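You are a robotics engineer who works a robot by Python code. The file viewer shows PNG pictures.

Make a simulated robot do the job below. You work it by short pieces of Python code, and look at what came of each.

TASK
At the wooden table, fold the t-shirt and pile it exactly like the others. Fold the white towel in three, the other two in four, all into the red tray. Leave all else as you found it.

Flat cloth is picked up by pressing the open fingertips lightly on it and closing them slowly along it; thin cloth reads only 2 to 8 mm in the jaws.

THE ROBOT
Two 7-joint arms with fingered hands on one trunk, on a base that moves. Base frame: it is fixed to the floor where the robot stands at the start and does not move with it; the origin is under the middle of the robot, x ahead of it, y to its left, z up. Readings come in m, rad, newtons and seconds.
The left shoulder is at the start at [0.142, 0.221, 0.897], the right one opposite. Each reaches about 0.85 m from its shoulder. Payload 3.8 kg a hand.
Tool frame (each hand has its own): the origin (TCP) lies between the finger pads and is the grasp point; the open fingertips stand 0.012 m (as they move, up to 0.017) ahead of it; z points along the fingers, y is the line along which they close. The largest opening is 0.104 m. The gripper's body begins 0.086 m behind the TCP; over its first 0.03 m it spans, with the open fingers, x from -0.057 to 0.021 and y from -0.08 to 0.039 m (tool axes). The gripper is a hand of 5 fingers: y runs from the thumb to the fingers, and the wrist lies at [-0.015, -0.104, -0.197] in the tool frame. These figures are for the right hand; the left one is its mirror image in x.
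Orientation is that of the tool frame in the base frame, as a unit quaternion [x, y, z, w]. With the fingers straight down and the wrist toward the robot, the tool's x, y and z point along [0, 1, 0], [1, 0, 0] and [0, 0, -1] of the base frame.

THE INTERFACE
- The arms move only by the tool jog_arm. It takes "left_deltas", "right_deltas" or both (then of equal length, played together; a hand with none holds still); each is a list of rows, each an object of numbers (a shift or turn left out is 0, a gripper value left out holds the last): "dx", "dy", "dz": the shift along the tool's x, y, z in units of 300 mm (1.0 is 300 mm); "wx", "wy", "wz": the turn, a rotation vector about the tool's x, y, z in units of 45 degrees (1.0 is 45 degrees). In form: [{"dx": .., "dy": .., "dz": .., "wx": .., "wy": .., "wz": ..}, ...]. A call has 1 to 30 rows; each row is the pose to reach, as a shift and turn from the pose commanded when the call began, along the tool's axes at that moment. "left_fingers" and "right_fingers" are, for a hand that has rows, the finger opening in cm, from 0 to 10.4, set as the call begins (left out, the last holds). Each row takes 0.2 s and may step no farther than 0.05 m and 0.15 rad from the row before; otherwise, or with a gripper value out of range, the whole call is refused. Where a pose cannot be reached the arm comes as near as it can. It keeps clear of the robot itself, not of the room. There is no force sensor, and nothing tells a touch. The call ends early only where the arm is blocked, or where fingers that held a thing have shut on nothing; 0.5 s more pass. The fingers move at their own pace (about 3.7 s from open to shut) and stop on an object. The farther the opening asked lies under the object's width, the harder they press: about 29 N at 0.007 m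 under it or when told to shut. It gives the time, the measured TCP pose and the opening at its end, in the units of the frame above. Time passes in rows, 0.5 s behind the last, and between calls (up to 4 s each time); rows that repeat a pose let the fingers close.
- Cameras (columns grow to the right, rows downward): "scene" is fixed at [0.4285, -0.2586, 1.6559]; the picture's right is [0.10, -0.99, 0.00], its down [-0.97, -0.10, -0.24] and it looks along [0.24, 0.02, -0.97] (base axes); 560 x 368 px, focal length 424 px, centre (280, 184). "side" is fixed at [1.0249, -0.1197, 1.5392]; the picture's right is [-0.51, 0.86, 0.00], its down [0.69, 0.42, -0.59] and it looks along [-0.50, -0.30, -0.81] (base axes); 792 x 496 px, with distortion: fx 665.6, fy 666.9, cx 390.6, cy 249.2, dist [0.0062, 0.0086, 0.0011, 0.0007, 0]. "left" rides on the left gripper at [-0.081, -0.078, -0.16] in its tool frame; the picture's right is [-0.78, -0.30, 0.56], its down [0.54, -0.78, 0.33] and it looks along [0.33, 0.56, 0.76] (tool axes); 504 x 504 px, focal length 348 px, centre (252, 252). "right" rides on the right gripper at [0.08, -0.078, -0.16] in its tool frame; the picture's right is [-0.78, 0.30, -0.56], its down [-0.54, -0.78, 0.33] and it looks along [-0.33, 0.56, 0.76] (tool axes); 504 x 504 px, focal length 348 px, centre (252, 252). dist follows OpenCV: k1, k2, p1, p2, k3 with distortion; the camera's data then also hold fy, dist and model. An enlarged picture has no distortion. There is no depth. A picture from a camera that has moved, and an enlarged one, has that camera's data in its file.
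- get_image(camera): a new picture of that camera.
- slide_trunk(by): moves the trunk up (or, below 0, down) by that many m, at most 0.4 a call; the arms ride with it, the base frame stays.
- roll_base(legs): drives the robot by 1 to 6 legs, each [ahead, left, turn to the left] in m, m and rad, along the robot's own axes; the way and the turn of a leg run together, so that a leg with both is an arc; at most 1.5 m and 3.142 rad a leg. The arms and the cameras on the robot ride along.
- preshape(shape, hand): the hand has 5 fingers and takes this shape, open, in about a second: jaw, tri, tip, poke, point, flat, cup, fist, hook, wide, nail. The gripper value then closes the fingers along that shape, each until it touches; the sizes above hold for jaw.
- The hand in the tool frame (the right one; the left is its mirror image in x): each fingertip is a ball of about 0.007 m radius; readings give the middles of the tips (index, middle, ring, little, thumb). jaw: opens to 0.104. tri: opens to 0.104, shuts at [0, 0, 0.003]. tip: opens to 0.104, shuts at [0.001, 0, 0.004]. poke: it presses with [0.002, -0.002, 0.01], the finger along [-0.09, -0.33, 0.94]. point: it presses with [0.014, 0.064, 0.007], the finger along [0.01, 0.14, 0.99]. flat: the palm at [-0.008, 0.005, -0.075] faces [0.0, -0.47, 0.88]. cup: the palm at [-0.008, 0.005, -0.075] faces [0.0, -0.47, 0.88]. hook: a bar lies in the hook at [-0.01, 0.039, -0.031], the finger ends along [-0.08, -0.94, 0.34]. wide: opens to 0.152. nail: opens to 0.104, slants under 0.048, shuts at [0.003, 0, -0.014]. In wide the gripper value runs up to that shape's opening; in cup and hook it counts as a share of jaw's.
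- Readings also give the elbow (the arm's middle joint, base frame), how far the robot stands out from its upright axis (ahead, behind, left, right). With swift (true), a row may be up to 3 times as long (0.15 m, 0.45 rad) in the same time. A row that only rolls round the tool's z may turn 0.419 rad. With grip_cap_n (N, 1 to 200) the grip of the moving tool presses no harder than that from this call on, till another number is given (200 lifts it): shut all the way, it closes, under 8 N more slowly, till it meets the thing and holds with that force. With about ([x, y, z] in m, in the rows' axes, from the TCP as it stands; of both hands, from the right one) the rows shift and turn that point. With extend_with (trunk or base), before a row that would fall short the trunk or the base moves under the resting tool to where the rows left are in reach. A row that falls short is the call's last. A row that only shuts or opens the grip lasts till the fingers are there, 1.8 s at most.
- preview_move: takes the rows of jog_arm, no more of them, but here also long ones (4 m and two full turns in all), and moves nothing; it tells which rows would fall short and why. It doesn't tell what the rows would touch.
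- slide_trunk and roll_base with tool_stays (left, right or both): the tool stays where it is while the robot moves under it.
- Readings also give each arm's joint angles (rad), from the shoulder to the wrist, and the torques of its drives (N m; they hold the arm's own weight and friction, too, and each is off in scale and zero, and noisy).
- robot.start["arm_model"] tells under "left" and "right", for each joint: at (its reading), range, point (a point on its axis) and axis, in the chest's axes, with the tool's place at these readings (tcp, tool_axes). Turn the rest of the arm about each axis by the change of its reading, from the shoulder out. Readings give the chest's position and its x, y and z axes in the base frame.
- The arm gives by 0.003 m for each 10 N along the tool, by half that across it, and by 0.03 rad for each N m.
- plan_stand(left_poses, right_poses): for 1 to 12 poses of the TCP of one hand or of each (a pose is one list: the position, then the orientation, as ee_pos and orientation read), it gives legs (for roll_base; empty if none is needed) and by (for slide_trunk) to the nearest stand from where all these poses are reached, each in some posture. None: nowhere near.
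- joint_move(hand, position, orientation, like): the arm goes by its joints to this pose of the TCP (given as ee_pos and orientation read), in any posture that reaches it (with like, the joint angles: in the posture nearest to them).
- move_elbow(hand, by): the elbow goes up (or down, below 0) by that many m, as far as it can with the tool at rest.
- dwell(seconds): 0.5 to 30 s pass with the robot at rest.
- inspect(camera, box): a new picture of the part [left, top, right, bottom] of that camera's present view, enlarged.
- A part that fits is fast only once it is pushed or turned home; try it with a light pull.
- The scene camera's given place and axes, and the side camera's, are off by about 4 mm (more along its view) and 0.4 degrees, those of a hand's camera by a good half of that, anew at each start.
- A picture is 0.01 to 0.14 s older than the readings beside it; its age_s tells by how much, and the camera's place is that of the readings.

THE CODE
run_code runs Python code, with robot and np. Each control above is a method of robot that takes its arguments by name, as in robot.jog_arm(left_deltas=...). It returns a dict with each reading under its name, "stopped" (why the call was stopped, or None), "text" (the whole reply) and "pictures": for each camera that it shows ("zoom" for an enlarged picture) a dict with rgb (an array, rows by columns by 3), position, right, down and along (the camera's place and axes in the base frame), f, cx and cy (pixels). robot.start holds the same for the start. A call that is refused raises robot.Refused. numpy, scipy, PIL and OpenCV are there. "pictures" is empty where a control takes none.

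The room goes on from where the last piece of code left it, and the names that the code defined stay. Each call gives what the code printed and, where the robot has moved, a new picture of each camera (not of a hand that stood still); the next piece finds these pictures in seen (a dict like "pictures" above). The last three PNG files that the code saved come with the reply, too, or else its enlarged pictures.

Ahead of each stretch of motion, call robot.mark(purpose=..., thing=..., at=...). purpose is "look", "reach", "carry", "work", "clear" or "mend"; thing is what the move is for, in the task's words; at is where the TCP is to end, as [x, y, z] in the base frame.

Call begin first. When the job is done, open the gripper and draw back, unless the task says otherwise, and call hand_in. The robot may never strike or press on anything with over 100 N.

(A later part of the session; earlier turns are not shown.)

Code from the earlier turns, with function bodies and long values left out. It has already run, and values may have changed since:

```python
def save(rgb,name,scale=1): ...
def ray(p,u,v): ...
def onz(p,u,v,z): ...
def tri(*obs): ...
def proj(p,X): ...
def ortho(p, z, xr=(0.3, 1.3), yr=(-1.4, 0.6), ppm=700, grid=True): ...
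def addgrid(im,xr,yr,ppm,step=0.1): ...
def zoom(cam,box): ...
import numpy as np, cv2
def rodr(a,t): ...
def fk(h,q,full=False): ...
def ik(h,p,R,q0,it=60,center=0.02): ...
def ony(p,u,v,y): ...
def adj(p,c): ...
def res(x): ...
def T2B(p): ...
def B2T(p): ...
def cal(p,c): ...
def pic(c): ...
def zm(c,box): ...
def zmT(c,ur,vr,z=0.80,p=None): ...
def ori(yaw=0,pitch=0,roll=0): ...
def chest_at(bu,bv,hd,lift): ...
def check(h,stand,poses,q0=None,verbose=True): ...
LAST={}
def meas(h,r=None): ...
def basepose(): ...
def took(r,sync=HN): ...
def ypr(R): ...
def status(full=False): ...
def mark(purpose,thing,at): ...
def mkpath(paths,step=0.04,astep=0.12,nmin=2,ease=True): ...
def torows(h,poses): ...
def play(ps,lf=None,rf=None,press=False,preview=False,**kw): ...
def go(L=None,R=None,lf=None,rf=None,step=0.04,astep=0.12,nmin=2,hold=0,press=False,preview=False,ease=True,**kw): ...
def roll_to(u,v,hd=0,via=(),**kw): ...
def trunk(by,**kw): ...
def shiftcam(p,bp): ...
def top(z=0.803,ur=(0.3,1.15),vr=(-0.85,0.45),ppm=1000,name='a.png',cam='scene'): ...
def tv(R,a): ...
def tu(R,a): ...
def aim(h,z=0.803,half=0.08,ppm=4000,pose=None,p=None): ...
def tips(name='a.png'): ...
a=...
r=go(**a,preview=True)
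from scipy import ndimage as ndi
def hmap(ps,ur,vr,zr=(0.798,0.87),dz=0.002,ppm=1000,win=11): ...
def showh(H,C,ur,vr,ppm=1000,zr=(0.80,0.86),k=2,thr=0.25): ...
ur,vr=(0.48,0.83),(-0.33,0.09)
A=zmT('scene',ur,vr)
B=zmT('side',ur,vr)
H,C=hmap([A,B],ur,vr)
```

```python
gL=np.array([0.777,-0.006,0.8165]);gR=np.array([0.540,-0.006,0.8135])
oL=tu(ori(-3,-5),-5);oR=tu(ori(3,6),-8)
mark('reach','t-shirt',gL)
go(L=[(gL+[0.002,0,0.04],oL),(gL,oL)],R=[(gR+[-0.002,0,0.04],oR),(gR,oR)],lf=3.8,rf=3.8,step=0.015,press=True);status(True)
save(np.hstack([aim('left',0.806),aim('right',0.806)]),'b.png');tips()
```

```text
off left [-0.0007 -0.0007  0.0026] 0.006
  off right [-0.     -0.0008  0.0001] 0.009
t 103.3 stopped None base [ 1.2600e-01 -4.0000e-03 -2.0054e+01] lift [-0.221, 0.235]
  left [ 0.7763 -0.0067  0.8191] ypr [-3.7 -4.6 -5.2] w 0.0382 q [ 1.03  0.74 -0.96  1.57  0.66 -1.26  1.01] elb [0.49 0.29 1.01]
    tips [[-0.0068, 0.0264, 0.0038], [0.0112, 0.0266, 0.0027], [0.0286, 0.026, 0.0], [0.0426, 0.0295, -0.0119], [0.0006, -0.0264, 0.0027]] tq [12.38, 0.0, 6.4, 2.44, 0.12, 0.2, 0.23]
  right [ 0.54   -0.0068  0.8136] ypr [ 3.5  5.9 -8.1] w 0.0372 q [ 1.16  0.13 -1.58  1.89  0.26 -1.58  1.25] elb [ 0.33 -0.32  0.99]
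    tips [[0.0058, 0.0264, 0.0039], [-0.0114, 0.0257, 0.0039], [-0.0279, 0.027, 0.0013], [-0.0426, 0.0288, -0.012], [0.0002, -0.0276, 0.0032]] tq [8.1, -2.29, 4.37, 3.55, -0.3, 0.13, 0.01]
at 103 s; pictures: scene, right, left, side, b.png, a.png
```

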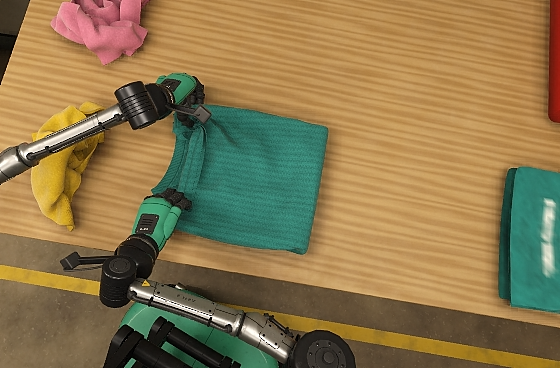

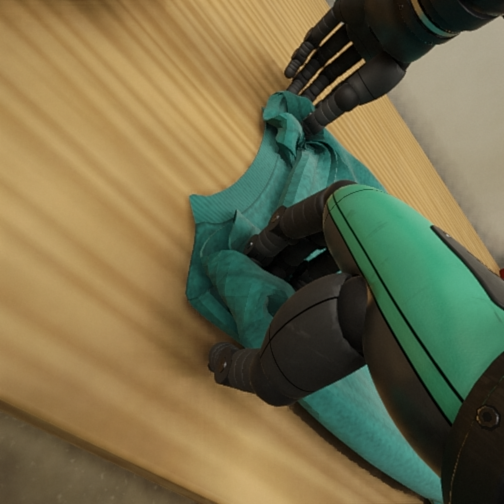

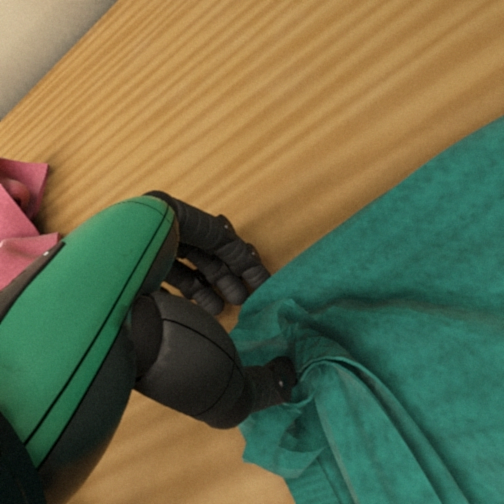

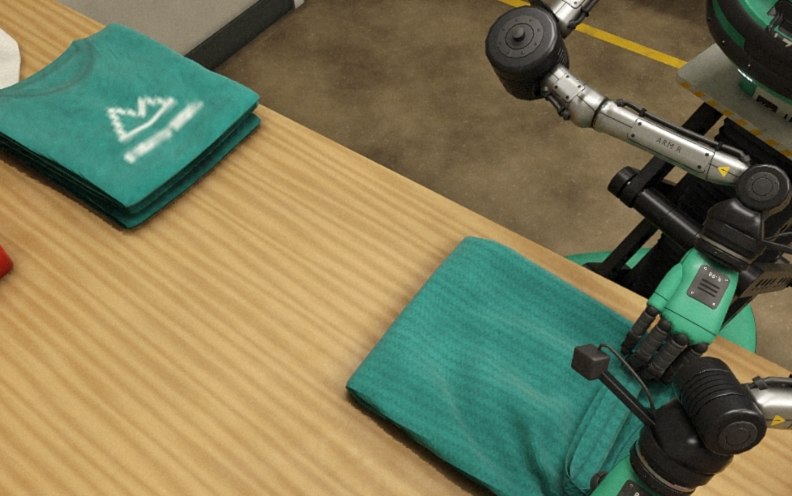

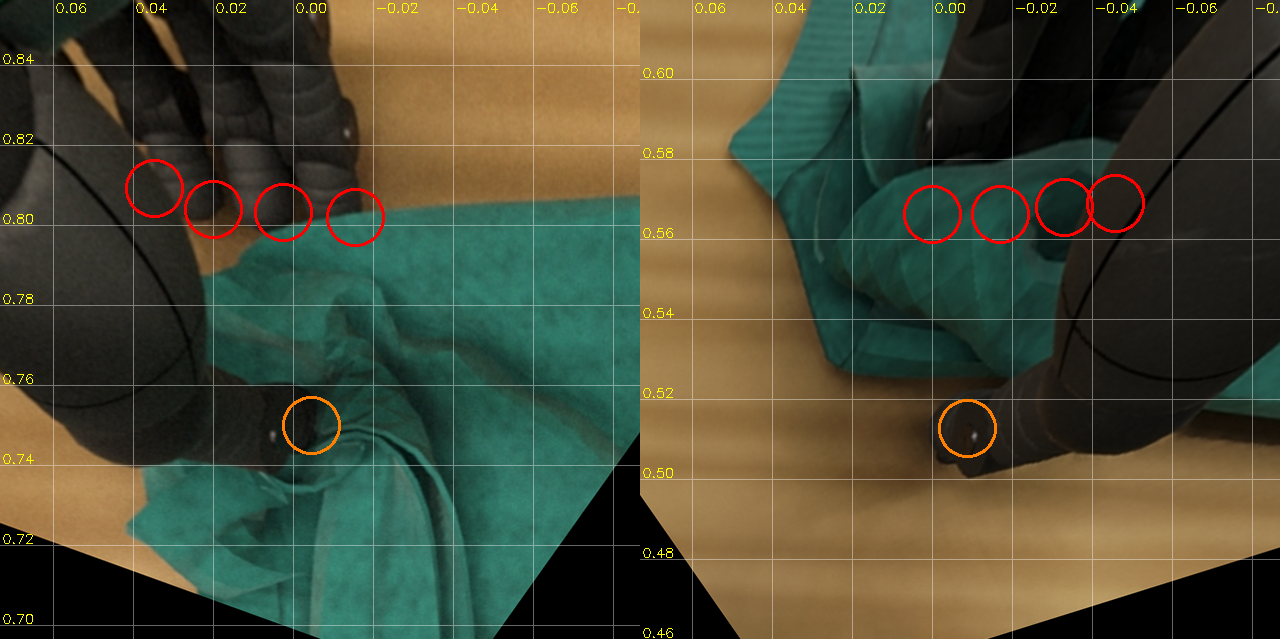

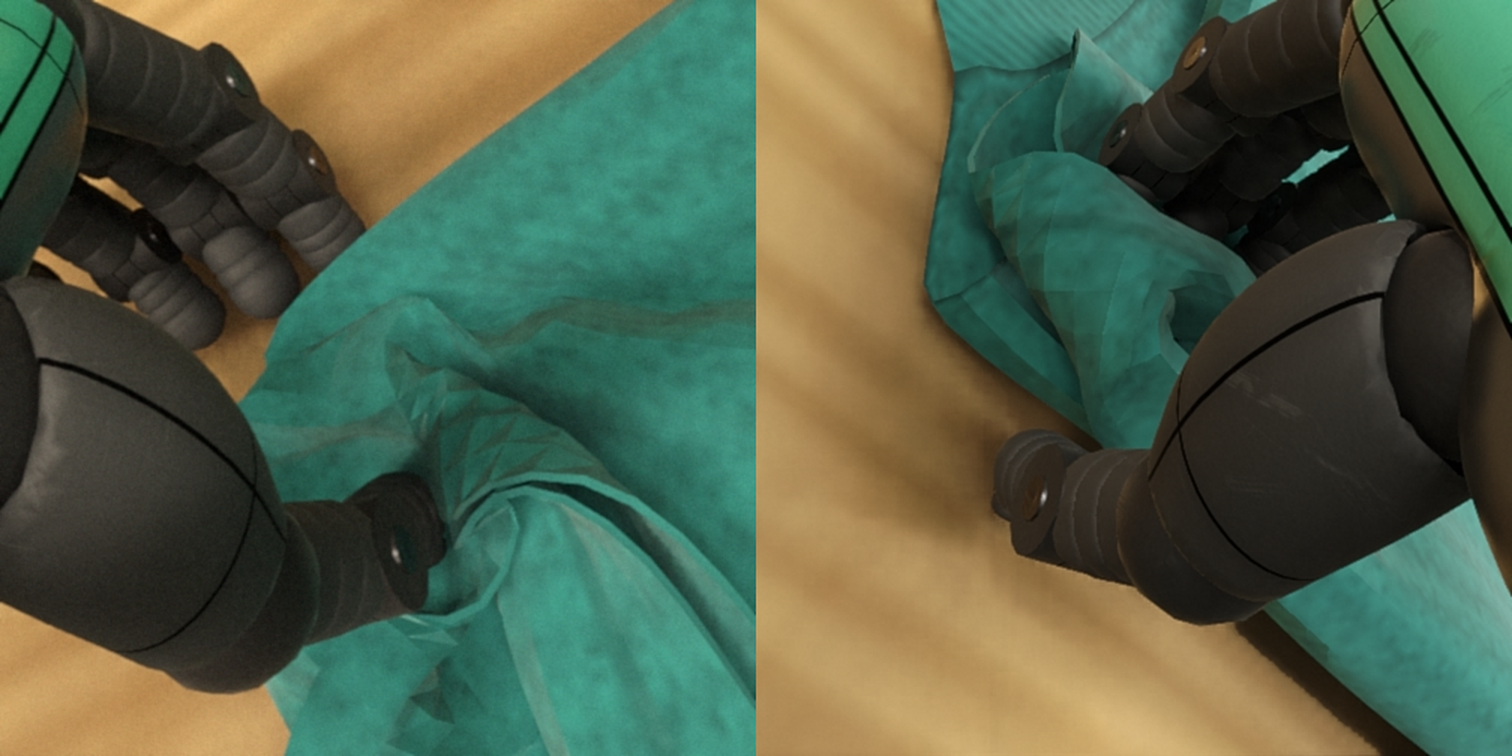

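```python
gR[2]=0.8108
go(L=[(gL,oL),(gL+[-0.016,0,0],oL)],R=[(gR,oR),(gR+[0.015,0,0],oR)],lf=0,rf=0,nmin=7,ease=False,hold=1,press=True,grip_cap_n=25);status(True)
mark('carry','t-shirt',[0.715,-0.98,0.89])
go(L=[([0.762,-0.012,0.85],oL),([0.763,-0.04,0.90],ori(-3,-3))],R=[([0.554,-0.012,0.846],oR),([0.553,-0.04,0.897],ori(3,3))],step=0.02);status()
tips();save(zm('side',[400,180,792,496])['rgb'],'b.png',1.8)
```

```text
off left [ 0.0002 -0.001   0.003 ] 0.008
  off right [-0.0005  0.0005  0.0031] 0.01
t 105.5 stopped None base [ 1.2600e-01 -4.0000e-03 -2.0054e+01] lift [-0.221, 0.235]
  left [ 0.7612 -0.007   0.8195] ypr [-3.7 -4.6 -5.4] w 0.0 q [ 1.02  0.77 -0.98  1.63  0.66 -1.27  1.06] elb [0.49 0.3  1.01]
    tips [[-0.006, 0.008, 0.0052], [0.0107, 0.0039, 0.0052], [0.0281, -0.0009, -0.0002], [0.0419, 0.0018, -0.0116], [-0.0006, -0.0123, 0.0036]] tq [11.94, 1.38, 6.68, 2.44, 0.12, 0.1, 0.15]
  right [ 0.5545 -0.0055  0.8139] ypr [ 3.6  6.  -7.9] w 0.0 q [ 1.16  0.12 -1.57  1.84  0.27 -1.54  1.23] elb [ 0.33 -0.32  0.99]
    tips [[0.0061, 0.0018, 0.0035], [-0.011, 0.009, 0.0031], [-0.0277, 0.0024, 0.0012], [-0.0435, 0.0022, -0.0118], [0.0005, -0.0132, 0.0041]] tq [7.04, -1.65, 3.33, 2.12, 0.06, 0.12, 0.04]
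t 107.4 stopped None base [ 1.2600e-01 -4.0000e-03 -2.0054e+01] lift [-0.221, 0.235]
  left [ 0.7622 -0.0407  0.8991] ypr [-3.3 -3.3 -0.4] w 0.0 q [ 1.19  0.65 -0.98  1.63  0.65 -1.52  1.04] elb [0.51 0.26 1.03]
  right [ 0.5526 -0.0405  0.8965] ypr [ 3.1  3.1 -0.2] w 0.0 q [ 1.22  0.27 -1.34  2.02  0.51 -1.58  1.14] elb [ 0.33 -0.36  1.01]
at 108 s; pictures: scene, right, left, side, a.png, b.png
```

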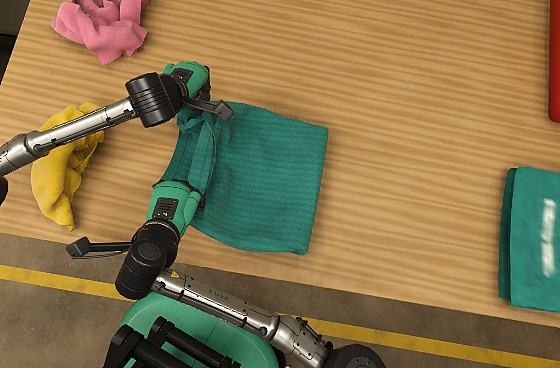

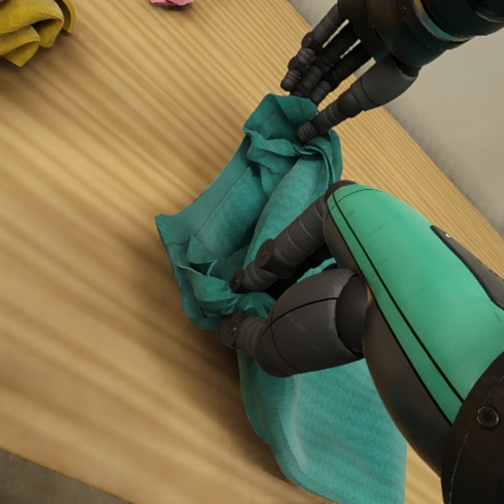

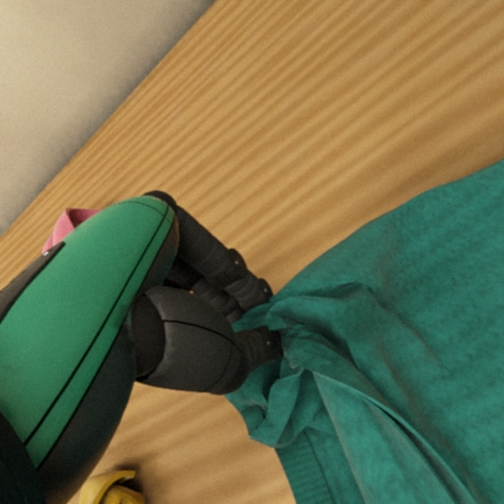

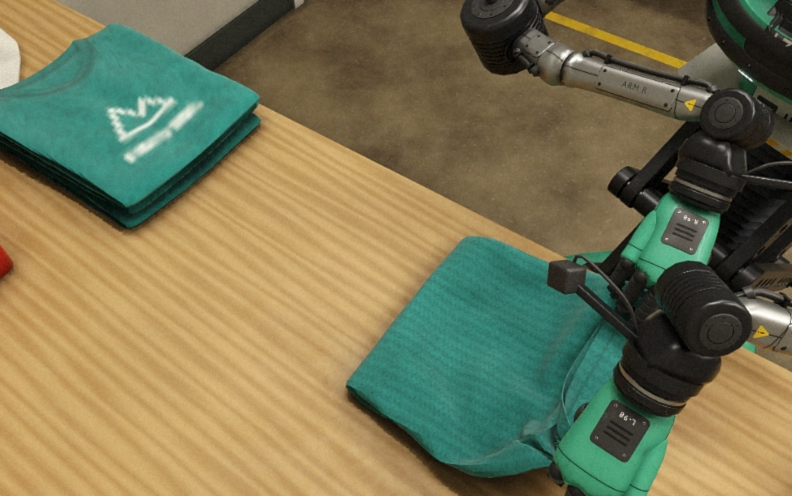

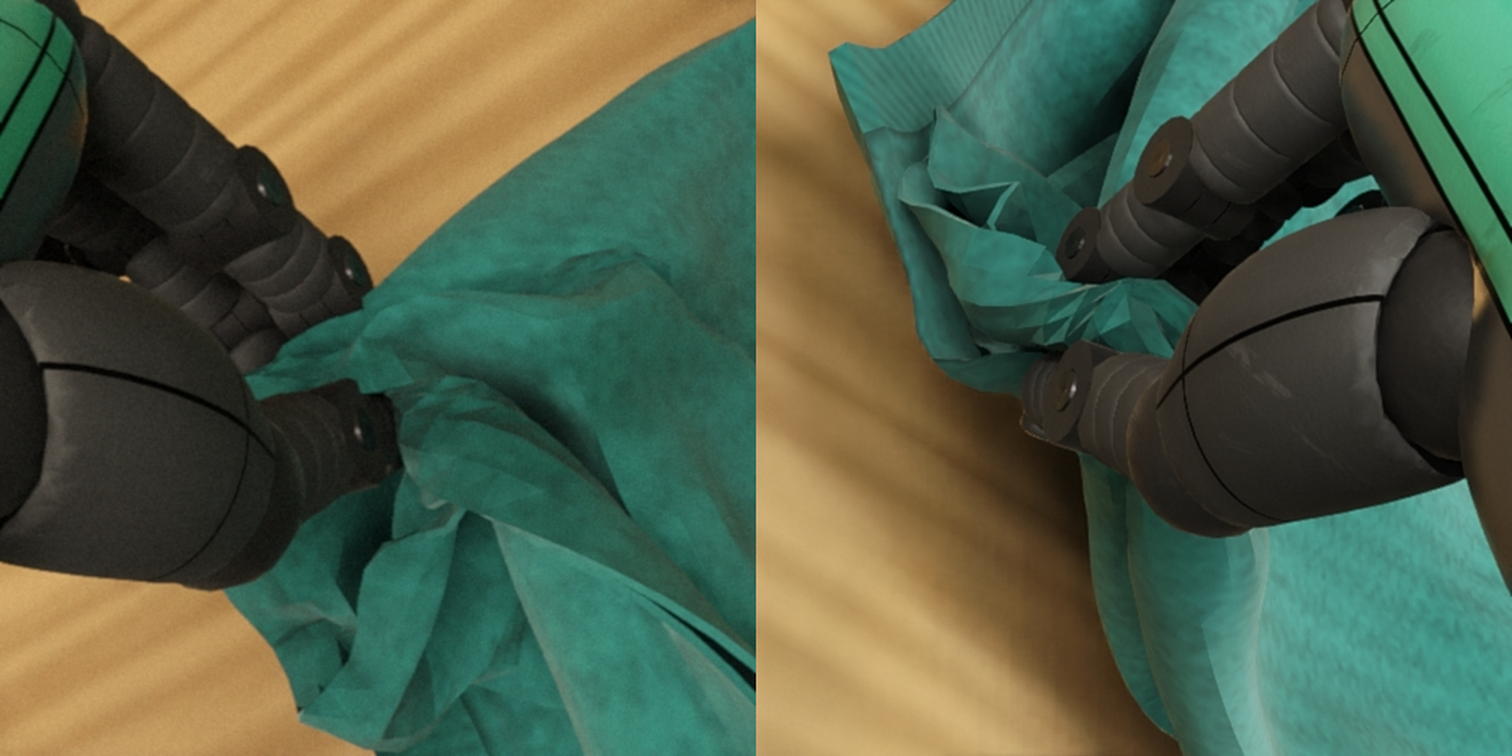

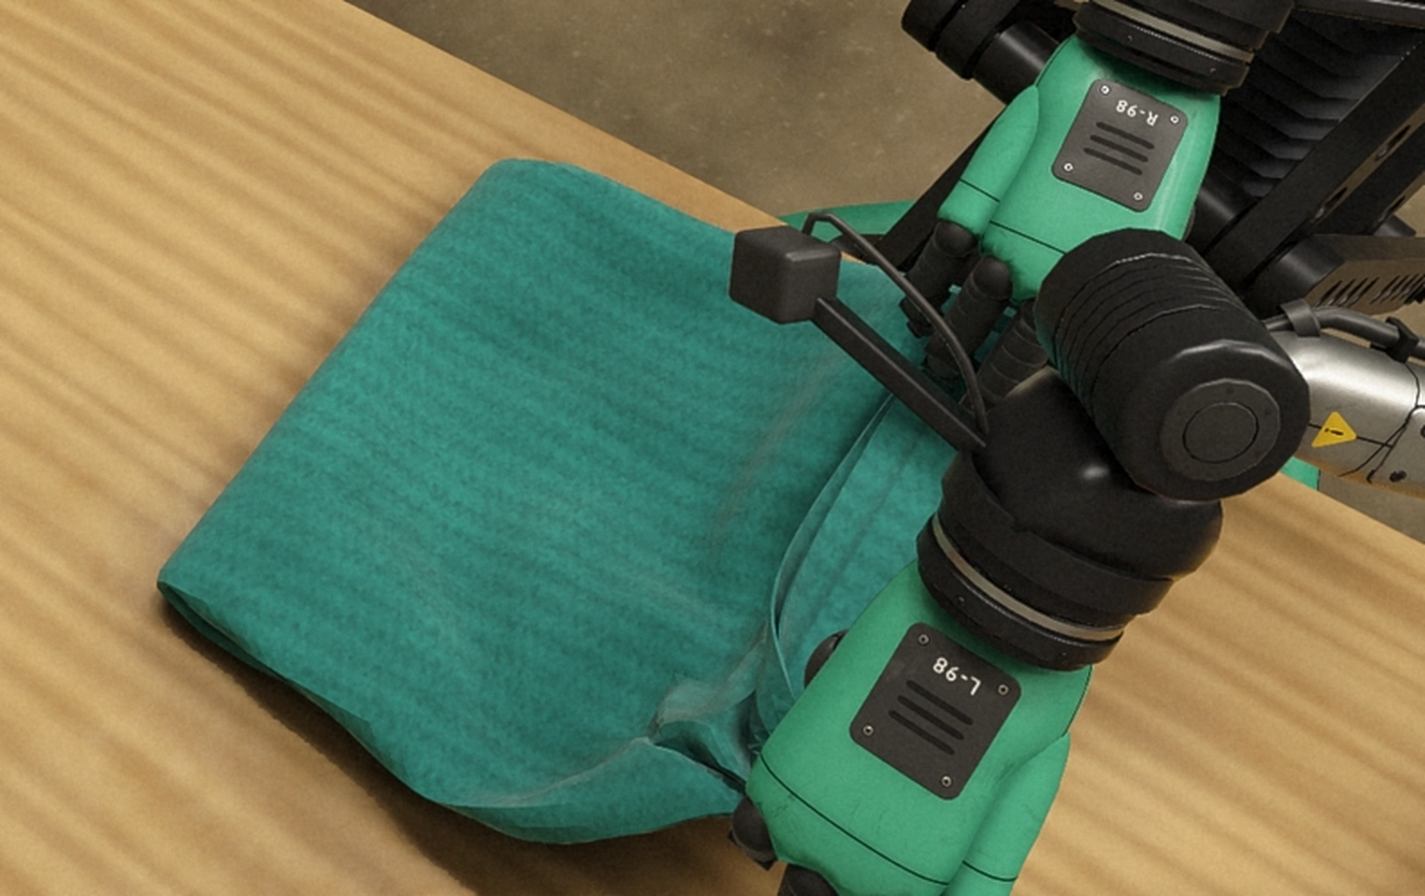

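```python
ql,qr=LAST['left_joint angles'],LAST['right_joint angles']
for st in [(0.09,-0.83,-20,0.22),(0.09,-0.86,-20,0.22)]:
    check('left',st,[([0.72,-0.665,1.17],tu(ori(-3),25)),([0.72,-0.80,1.03],tu(ori(-3),35)),([0.72,-0.957,0.89],tu(ori(-3),45))],ql);
    check('right',st,[([0.505,-0.665,1.17],tu(ori(3),25)),([0.505,-0.80,1.03],tu(ori(3),35)),([0.505,-0.957,0.89],tu(ori(3),50))],qr);
a=dict(L=[([0.76,0.0,1.02],tu(ori(-3),10)),([0.756,0.17,1.175],tu(ori(-3),25))],R=[([0.549,0.0,1.017],tu(ori(3),10)),([0.541,0.17,1.172],tu(ori(3),25))],step=0.035)
r=go(**a,preview=True)
```

```text
left [ 0.72 -0.66  1.17] err 0.000 0.00 q [ 2.47  0.97 -1.91  1.65  1.26 -1.7   0.66] margin 0.30 j6 elbow [ 0.43 -0.48  1.26]
left [ 0.72 -0.8   1.03] err 0.000 0.00 q [ 2.19  0.56 -2.02  1.57  1.18 -1.66  1.01] margin 0.34 j6 elbow [ 0.48 -0.6   1.25]
left [ 0.72 -0.96  0.89] err 0.000 0.00 q [ 1.65 -0.14 -1.87  0.67  0.87 -1.68  0.88] margin 0.26 j2 elbow [ 0.46 -0.8   1.11]
right [ 0.5  -0.66  1.17] err 0.000 0.00 q [ 2.24 -0.12 -1.39  1.54  1.49 -1.17  1.57] margin 0.29 j2 elbow [ 0.32 -1.08  1.29]
right [ 0.5  -0.8   1.03] err 0.000 0.00 q [ 1.77  0.43 -1.5   2.09  1.06 -0.95  1.66] margin 0.42 j4 elbow [ 0.29 -1.24  1.16]
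right [ 0.5  -0.96  0.89] err 0.000 0.00 q [ 1.35  0.97 -1.6   2.06  1.32 -0.32  0.97] margin 0.45 j4 elbow [ 0.15 -1.33  1.07]
left [ 0.72 -0.66  1.17] err 0.000 0.00 q [ 2.47  1.05 -1.89  1.67  1.22 -1.71  0.6 ] margin 0.30 j6 elbow [ 0.42 -0.49  1.25]
left [ 0.72 -0.8   1.03] err 0.000 0.00 q [ 2.2   0.66 -2.02  1.65  1.14 -1.67  0.99] margin 0.34 j6 elbow [ 0.48 -0.6   1.24]
left [ 0.72 -0.96  0.89] err 0.000 0.00 q [ 1.74 -0.   -1.98  0.91  0.98 -1.68  0.98] margin 0.33 j6 elbow [ 0.48 -0.8   1.13]
right [ 0.5  -0.66  1.17] err 0.000 0.00 q [ 2.35 -0.2  -1.46  1.44  1.58 -1.09  1.58] margin 0.20 j2 elbow [ 0.3  -1.08  1.31]
right [ 0.5  -0.8   1.03] err 0.000 0.00 q [ 1.86  0.33 -1.57  2.05  1.05 -0.92  1.77] margin 0.46 j4 elbow [ 0.31 -1.25  1.18]
right [ 0.5  -0.96  0.89] err 0.000 0.00 q [ 1.4   0.89 -1.66  2.08  1.05 -0.32  1.27] margin 0.44 j4 elbow [ 0.17 -1.35  1.07]
preview 12 rows: every row is in reach
left fingertips at the last pose, as now bent (base frame): [[0.768, 0.126, 1.169], [0.769, 0.144, 1.177], [0.766, 0.155, 1.188], [0.769, 0.163, 1.205], [0.754, 0.134, 1.173]]
right fingertips at the last pose, as now bent (base frame): [[0.554, 0.15, 1.172], [0.558, 0.132, 1.166], [0.553, 0.117, 1.16], [0.551, 0.097, 1.165], [0.539, 0.143, 1.168]]
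at 108 s; pictures: scene, side
```

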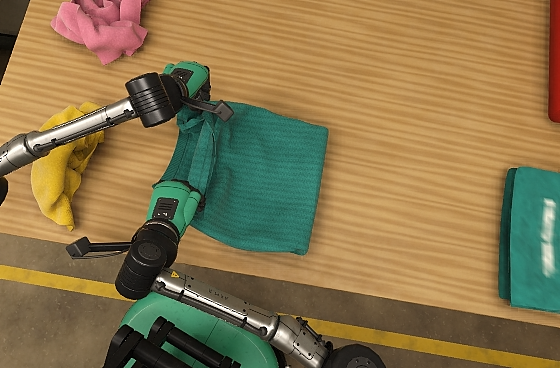

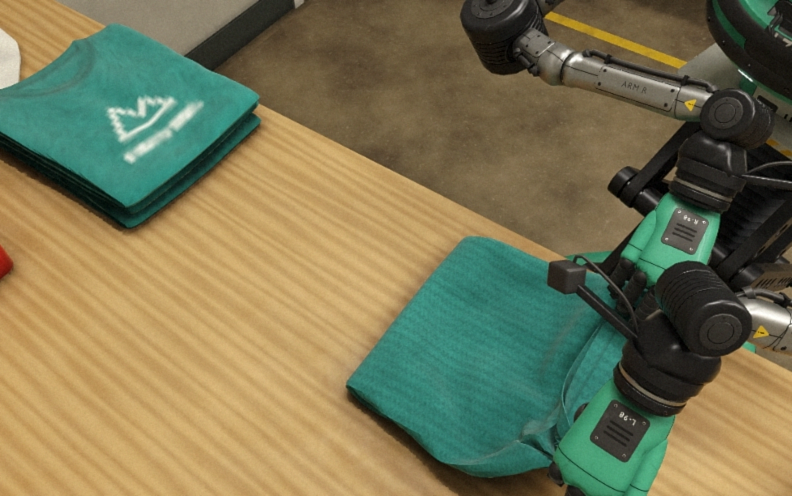

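```python
a=dict(L=[([0.76,-0.05,1.02],tu(ori(-3),8)),([0.756,-0.02,1.175],tu(ori(-3),18))],R=[([0.549,-0.05,1.017],tu(ori(3),8)),([0.541,-0.02,1.172],tu(ori(3),18))],step=0.03)
r=go(**a,preview=True)
if 'every row' in r['text']:
    go(**a);status();save(zm('side',[400,100,792,496])['rgb'],'b.png',1.8)
```

```text
preview 11 rows: every row is in reach
left fingertips at the last pose, as now bent (base frame): [[0.758, -0.064, 1.169], [0.759, -0.046, 1.175], [0.756, -0.033, 1.184], [0.76, -0.024, 1.2], [0.744, -0.056, 1.172]]
right fingertips at the last pose, as now bent (base frame): [[0.543, -0.04, 1.171], [0.547, -0.058, 1.167], [0.542, -0.075, 1.163], [0.541, -0.093, 1.17], [0.528, -0.047, 1.168]]
t 110.3 stopped None base [ 1.2600e-01 -4.0000e-03 -2.0168e+01] lift [-0.221, 0.235]
  left [ 0.756  -0.0204  1.1757] ypr [-2.8 -0.9 18.2] w 0.0 q [ 1.92  0.47 -1.19  1.33  0.88 -1.98  0.75] elb [0.54 0.2  1.21]
  right [ 0.5414 -0.0195  1.1718] ypr [ 2.7  0.9 17.9] w 0.0 q [ 1.75  0.22 -0.96  1.87  1.24 -1.66  1.25] elb [ 0.36 -0.36  1.17]
at 110 s; pictures: scene, right, left, side, b.png
```

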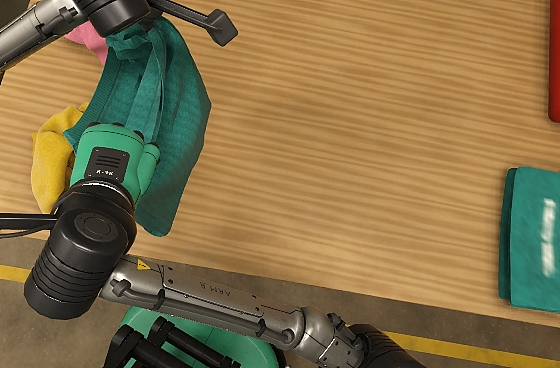

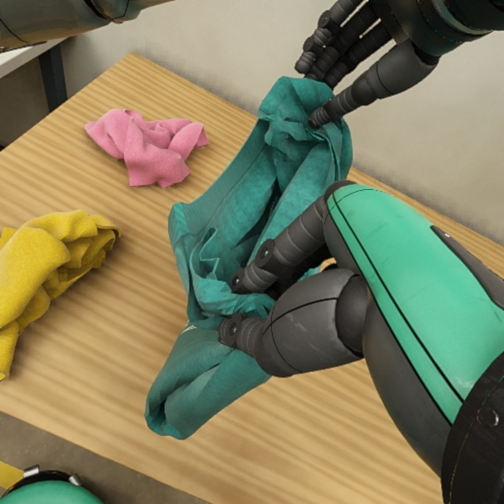

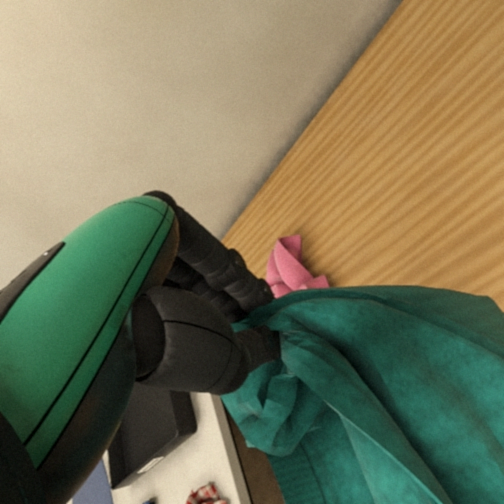

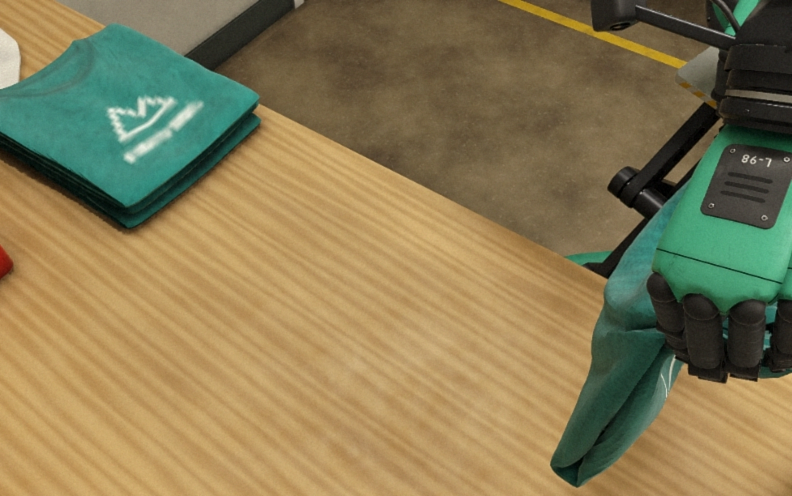

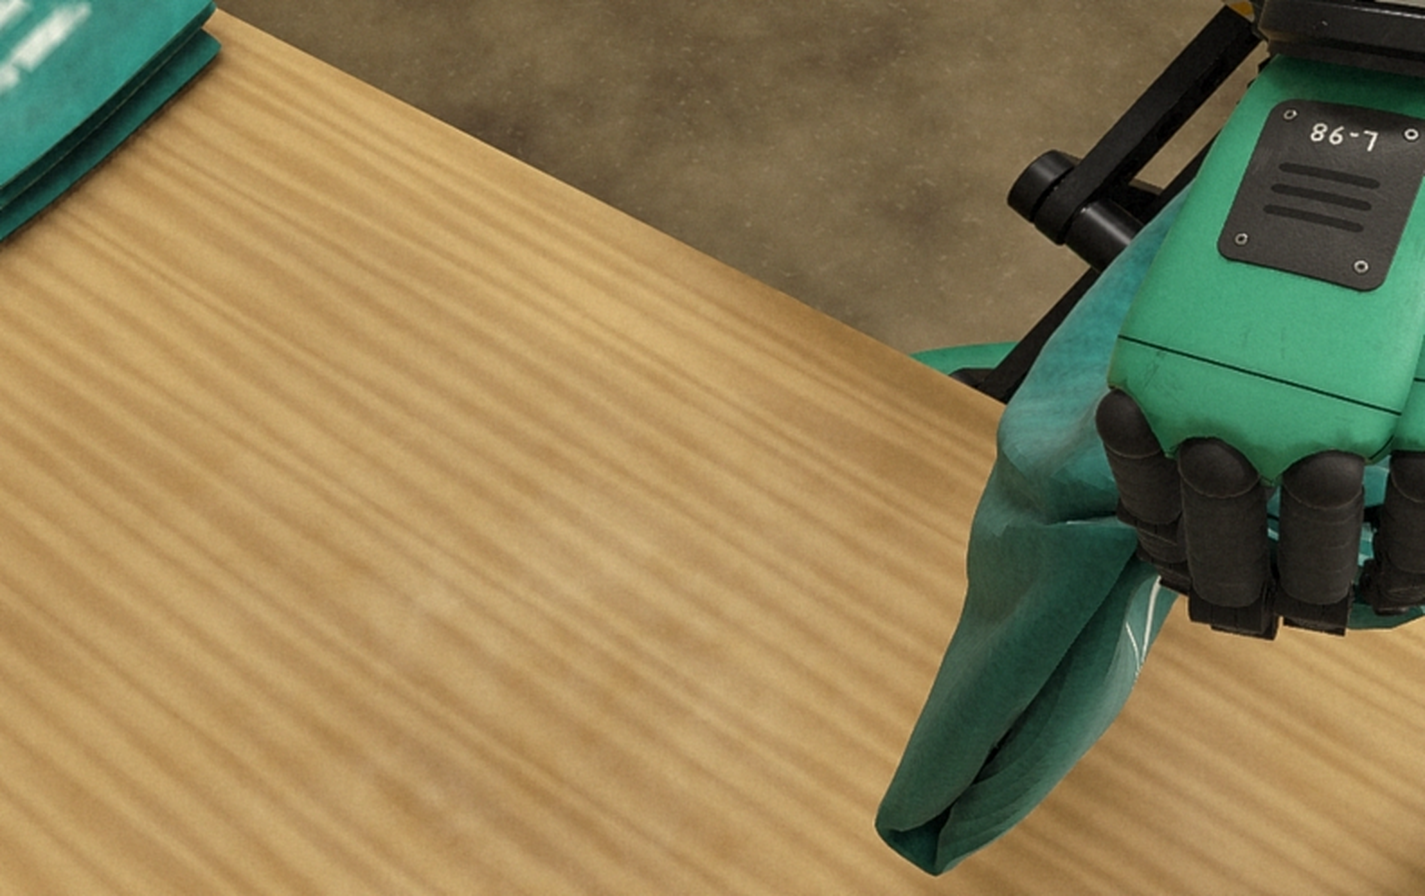

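```python
roll_to(0.09,-0.62,-20.1);status()
roll_to(0.09,-0.84,-20.1,tool_stays='both');status()
save(zm('side',[0,0,450,330])['rgb'],'b.png',1.8)
```

```text
t 115.7 stopped None base [  0.094  -0.618 -19.824] lift [-0.221, 0.235]
  left [ 0.7224 -0.6379  1.1752] ypr [-2.9 -1.  18.2] w 0.0 q [ 1.92  0.47 -1.19  1.33  0.88 -1.98  0.75] elb [ 0.5  -0.42  1.21]
  right [ 0.508  -0.637   1.1714] ypr [ 2.7  1.  18. ] w 0.0 q [ 1.75  0.22 -0.96  1.87  1.24 -1.66  1.25] elb [ 0.33 -0.98  1.17]
t 121.1 stopped None base [  0.093  -0.84  -20.455] lift [-0.222, 0.235]
  left [ 0.7233 -0.6384  1.1752] ypr [-2.9 -0.9 18.1] w 0.0 q [ 1.84  1.08 -1.05  1.65  0.98 -1.9   0.49] elb [ 0.45 -0.48  1.18]
  right [ 0.5088 -0.6367  1.1714] ypr [ 2.3  1.2 18.1] w 0.0 q [ 2.01 -0.41 -1.13  1.3   1.15 -1.52  1.41] elb [ 0.34 -1.02  1.23]
at 121 s; pictures: scene, right, left, side, b.png
```

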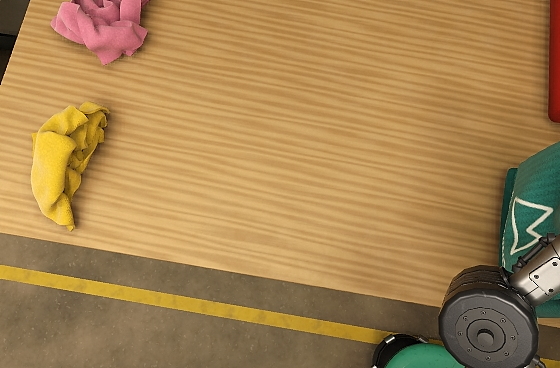

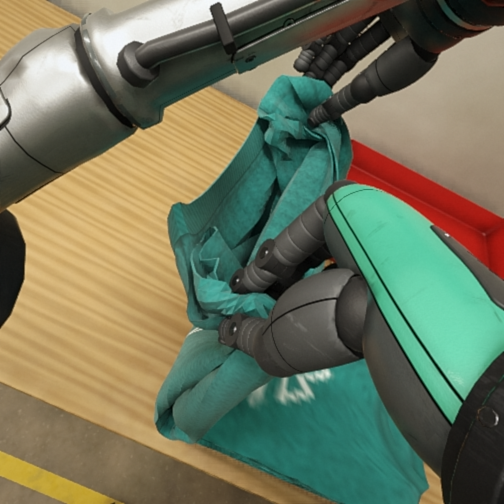

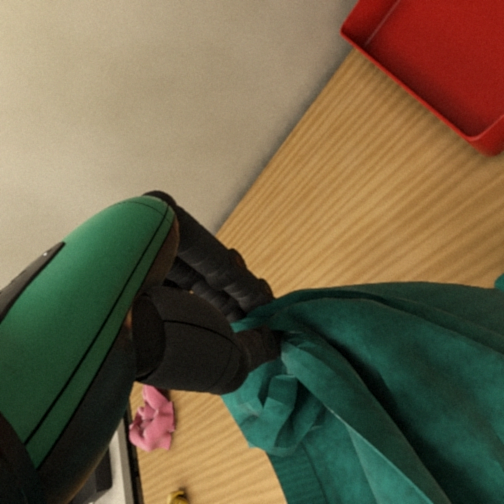

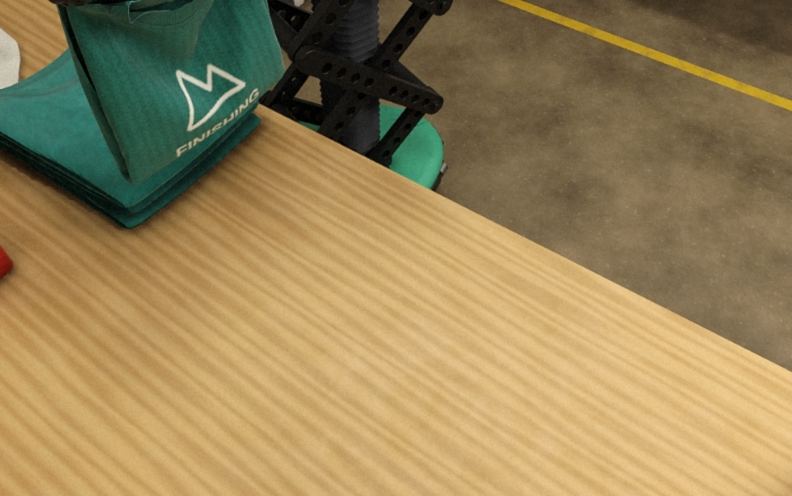

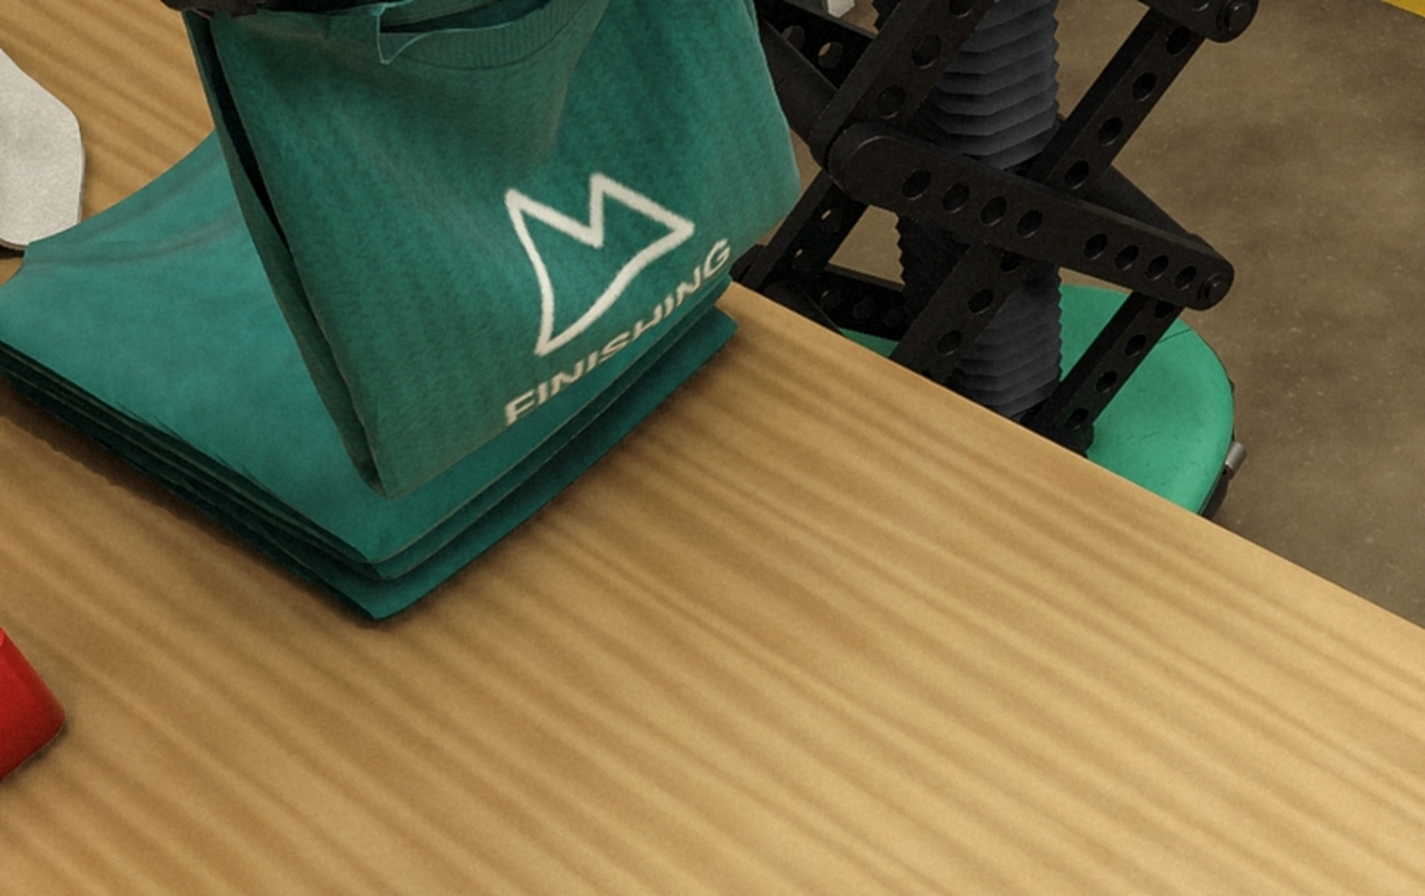

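```python
D=pic('side');Rr=pic('right');S=pic('scene');Ll=pic('left')
for z in (0.87,0.88,0.89,0.90):
    print(z,'far',onz(D,131,183,z).round(3),'near',onz(Rr,175,440,z).round(3),onz(D,278,85,z).round(3),'scene far',onz(S,548,145,z).round(3))
save(zm('right',[120,280,330,480])['rgb'],'a.png',1.5)
```

```text
0.87 far [ 0.724 -0.684  0.87 ] near [ 0.464 -0.654  0.87 ] [ 0.462 -0.647  0.87 ] scene far [ 0.795 -0.72   0.87 ]
0.88 far [ 0.729 -0.674  0.88 ] near [ 0.463 -0.653  0.88 ] [ 0.471 -0.638  0.88 ] scene far [ 0.791 -0.714  0.88 ]
0.89 far [ 0.734 -0.665  0.89 ] near [ 0.462 -0.653  0.89 ] [ 0.479 -0.629  0.89 ] scene far [ 0.786 -0.708  0.89 ]
0.9 far [ 0.738 -0.656  0.9  ] near [ 0.462 -0.652  0.9  ] [ 0.488 -0.621  0.9  ] scene far [ 0.782 -0.702  0.9  ]
at 122 s; pictures: a.png
```

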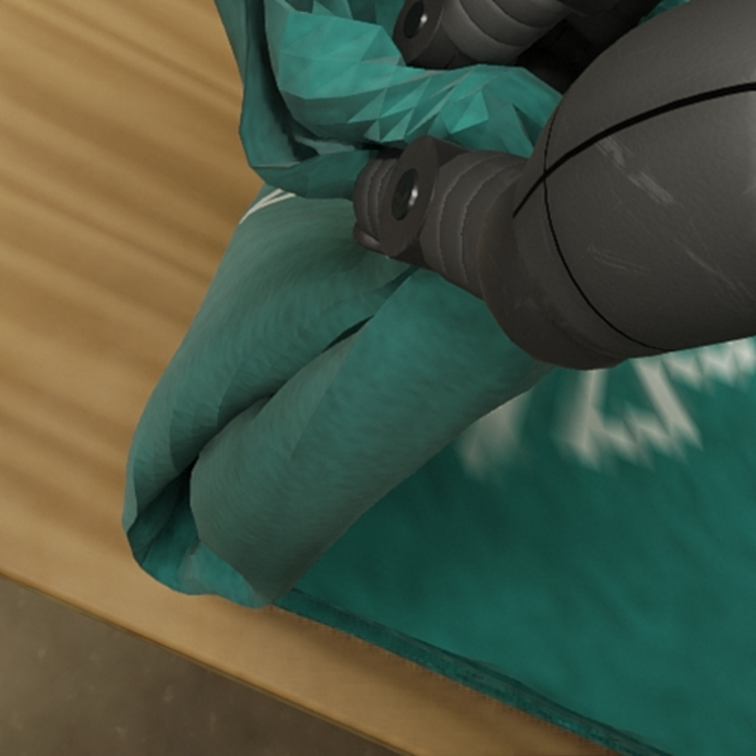

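```python
mark('carry','t-shirt',[0.725,-0.955,0.895])
a=dict(L=[([0.737,-0.662,1.147],tu(ori(-3),22)),([0.736,-0.75,1.10],tu(ori(-3),28)),([0.731,-0.85,1.015],tu(ori(-3),38)),([0.727,-0.915,0.945],tu(ori(-3),45))],
       R=[([0.522,-0.668,1.143],tu(ori(3),22)),([0.521,-0.756,1.097],tu(ori(3),30)),([0.515,-0.855,1.012],tu(ori(3),42)),([0.51,-0.92,0.942],tu(ori(3),52))],step=0.025)
r=go(**a,preview=True)
if 'every row' in r['text']:
    go(**a);status();save(zm('side',[0,0,330,260])['rgb'],'b.png',1.8)
    save(ortho(zm('side',[0,0,330,260]),0.87,(0.4,0.85),(-1.15,-0.55),1500),'a.png')
```

```text
preview 17 rows: every row is in reach
left fingertips at the last pose, as now bent (base frame): [[0.684, -0.953, 0.937], [0.684, -0.939, 0.951], [0.681, -0.932, 0.965], [0.684, -0.931, 0.983], [0.669, -0.947, 0.943]]
right fingertips at the last pose, as now bent (base frame): [[0.465, -0.938, 0.946], [0.469, -0.951, 0.933], [0.465, -0.962, 0.92], [0.463, -0.982, 0.916], [0.45, -0.942, 0.939]]
t 125.8 stopped None base [  0.093  -0.84  -20.455] lift [-0.222, 0.235]
  left [ 0.7275 -0.9157  0.945 ] ypr [-2.1 -2.2 44.7] w 0.0 q [ 1.6   0.15 -1.5   1.05  0.55 -1.89  0.78] elb [ 0.49 -0.74  1.11]
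  right [ 0.5096 -0.9203  0.9419] ypr [ 1.7  2.1 52. ] w 0.0 q [ 1.39  0.87 -1.52  2.12  1.13 -0.43  1.28] elb [ 0.18 -1.33  1.08]
at 127 s; pictures: scene, right, left, side, b.png, a.png
```

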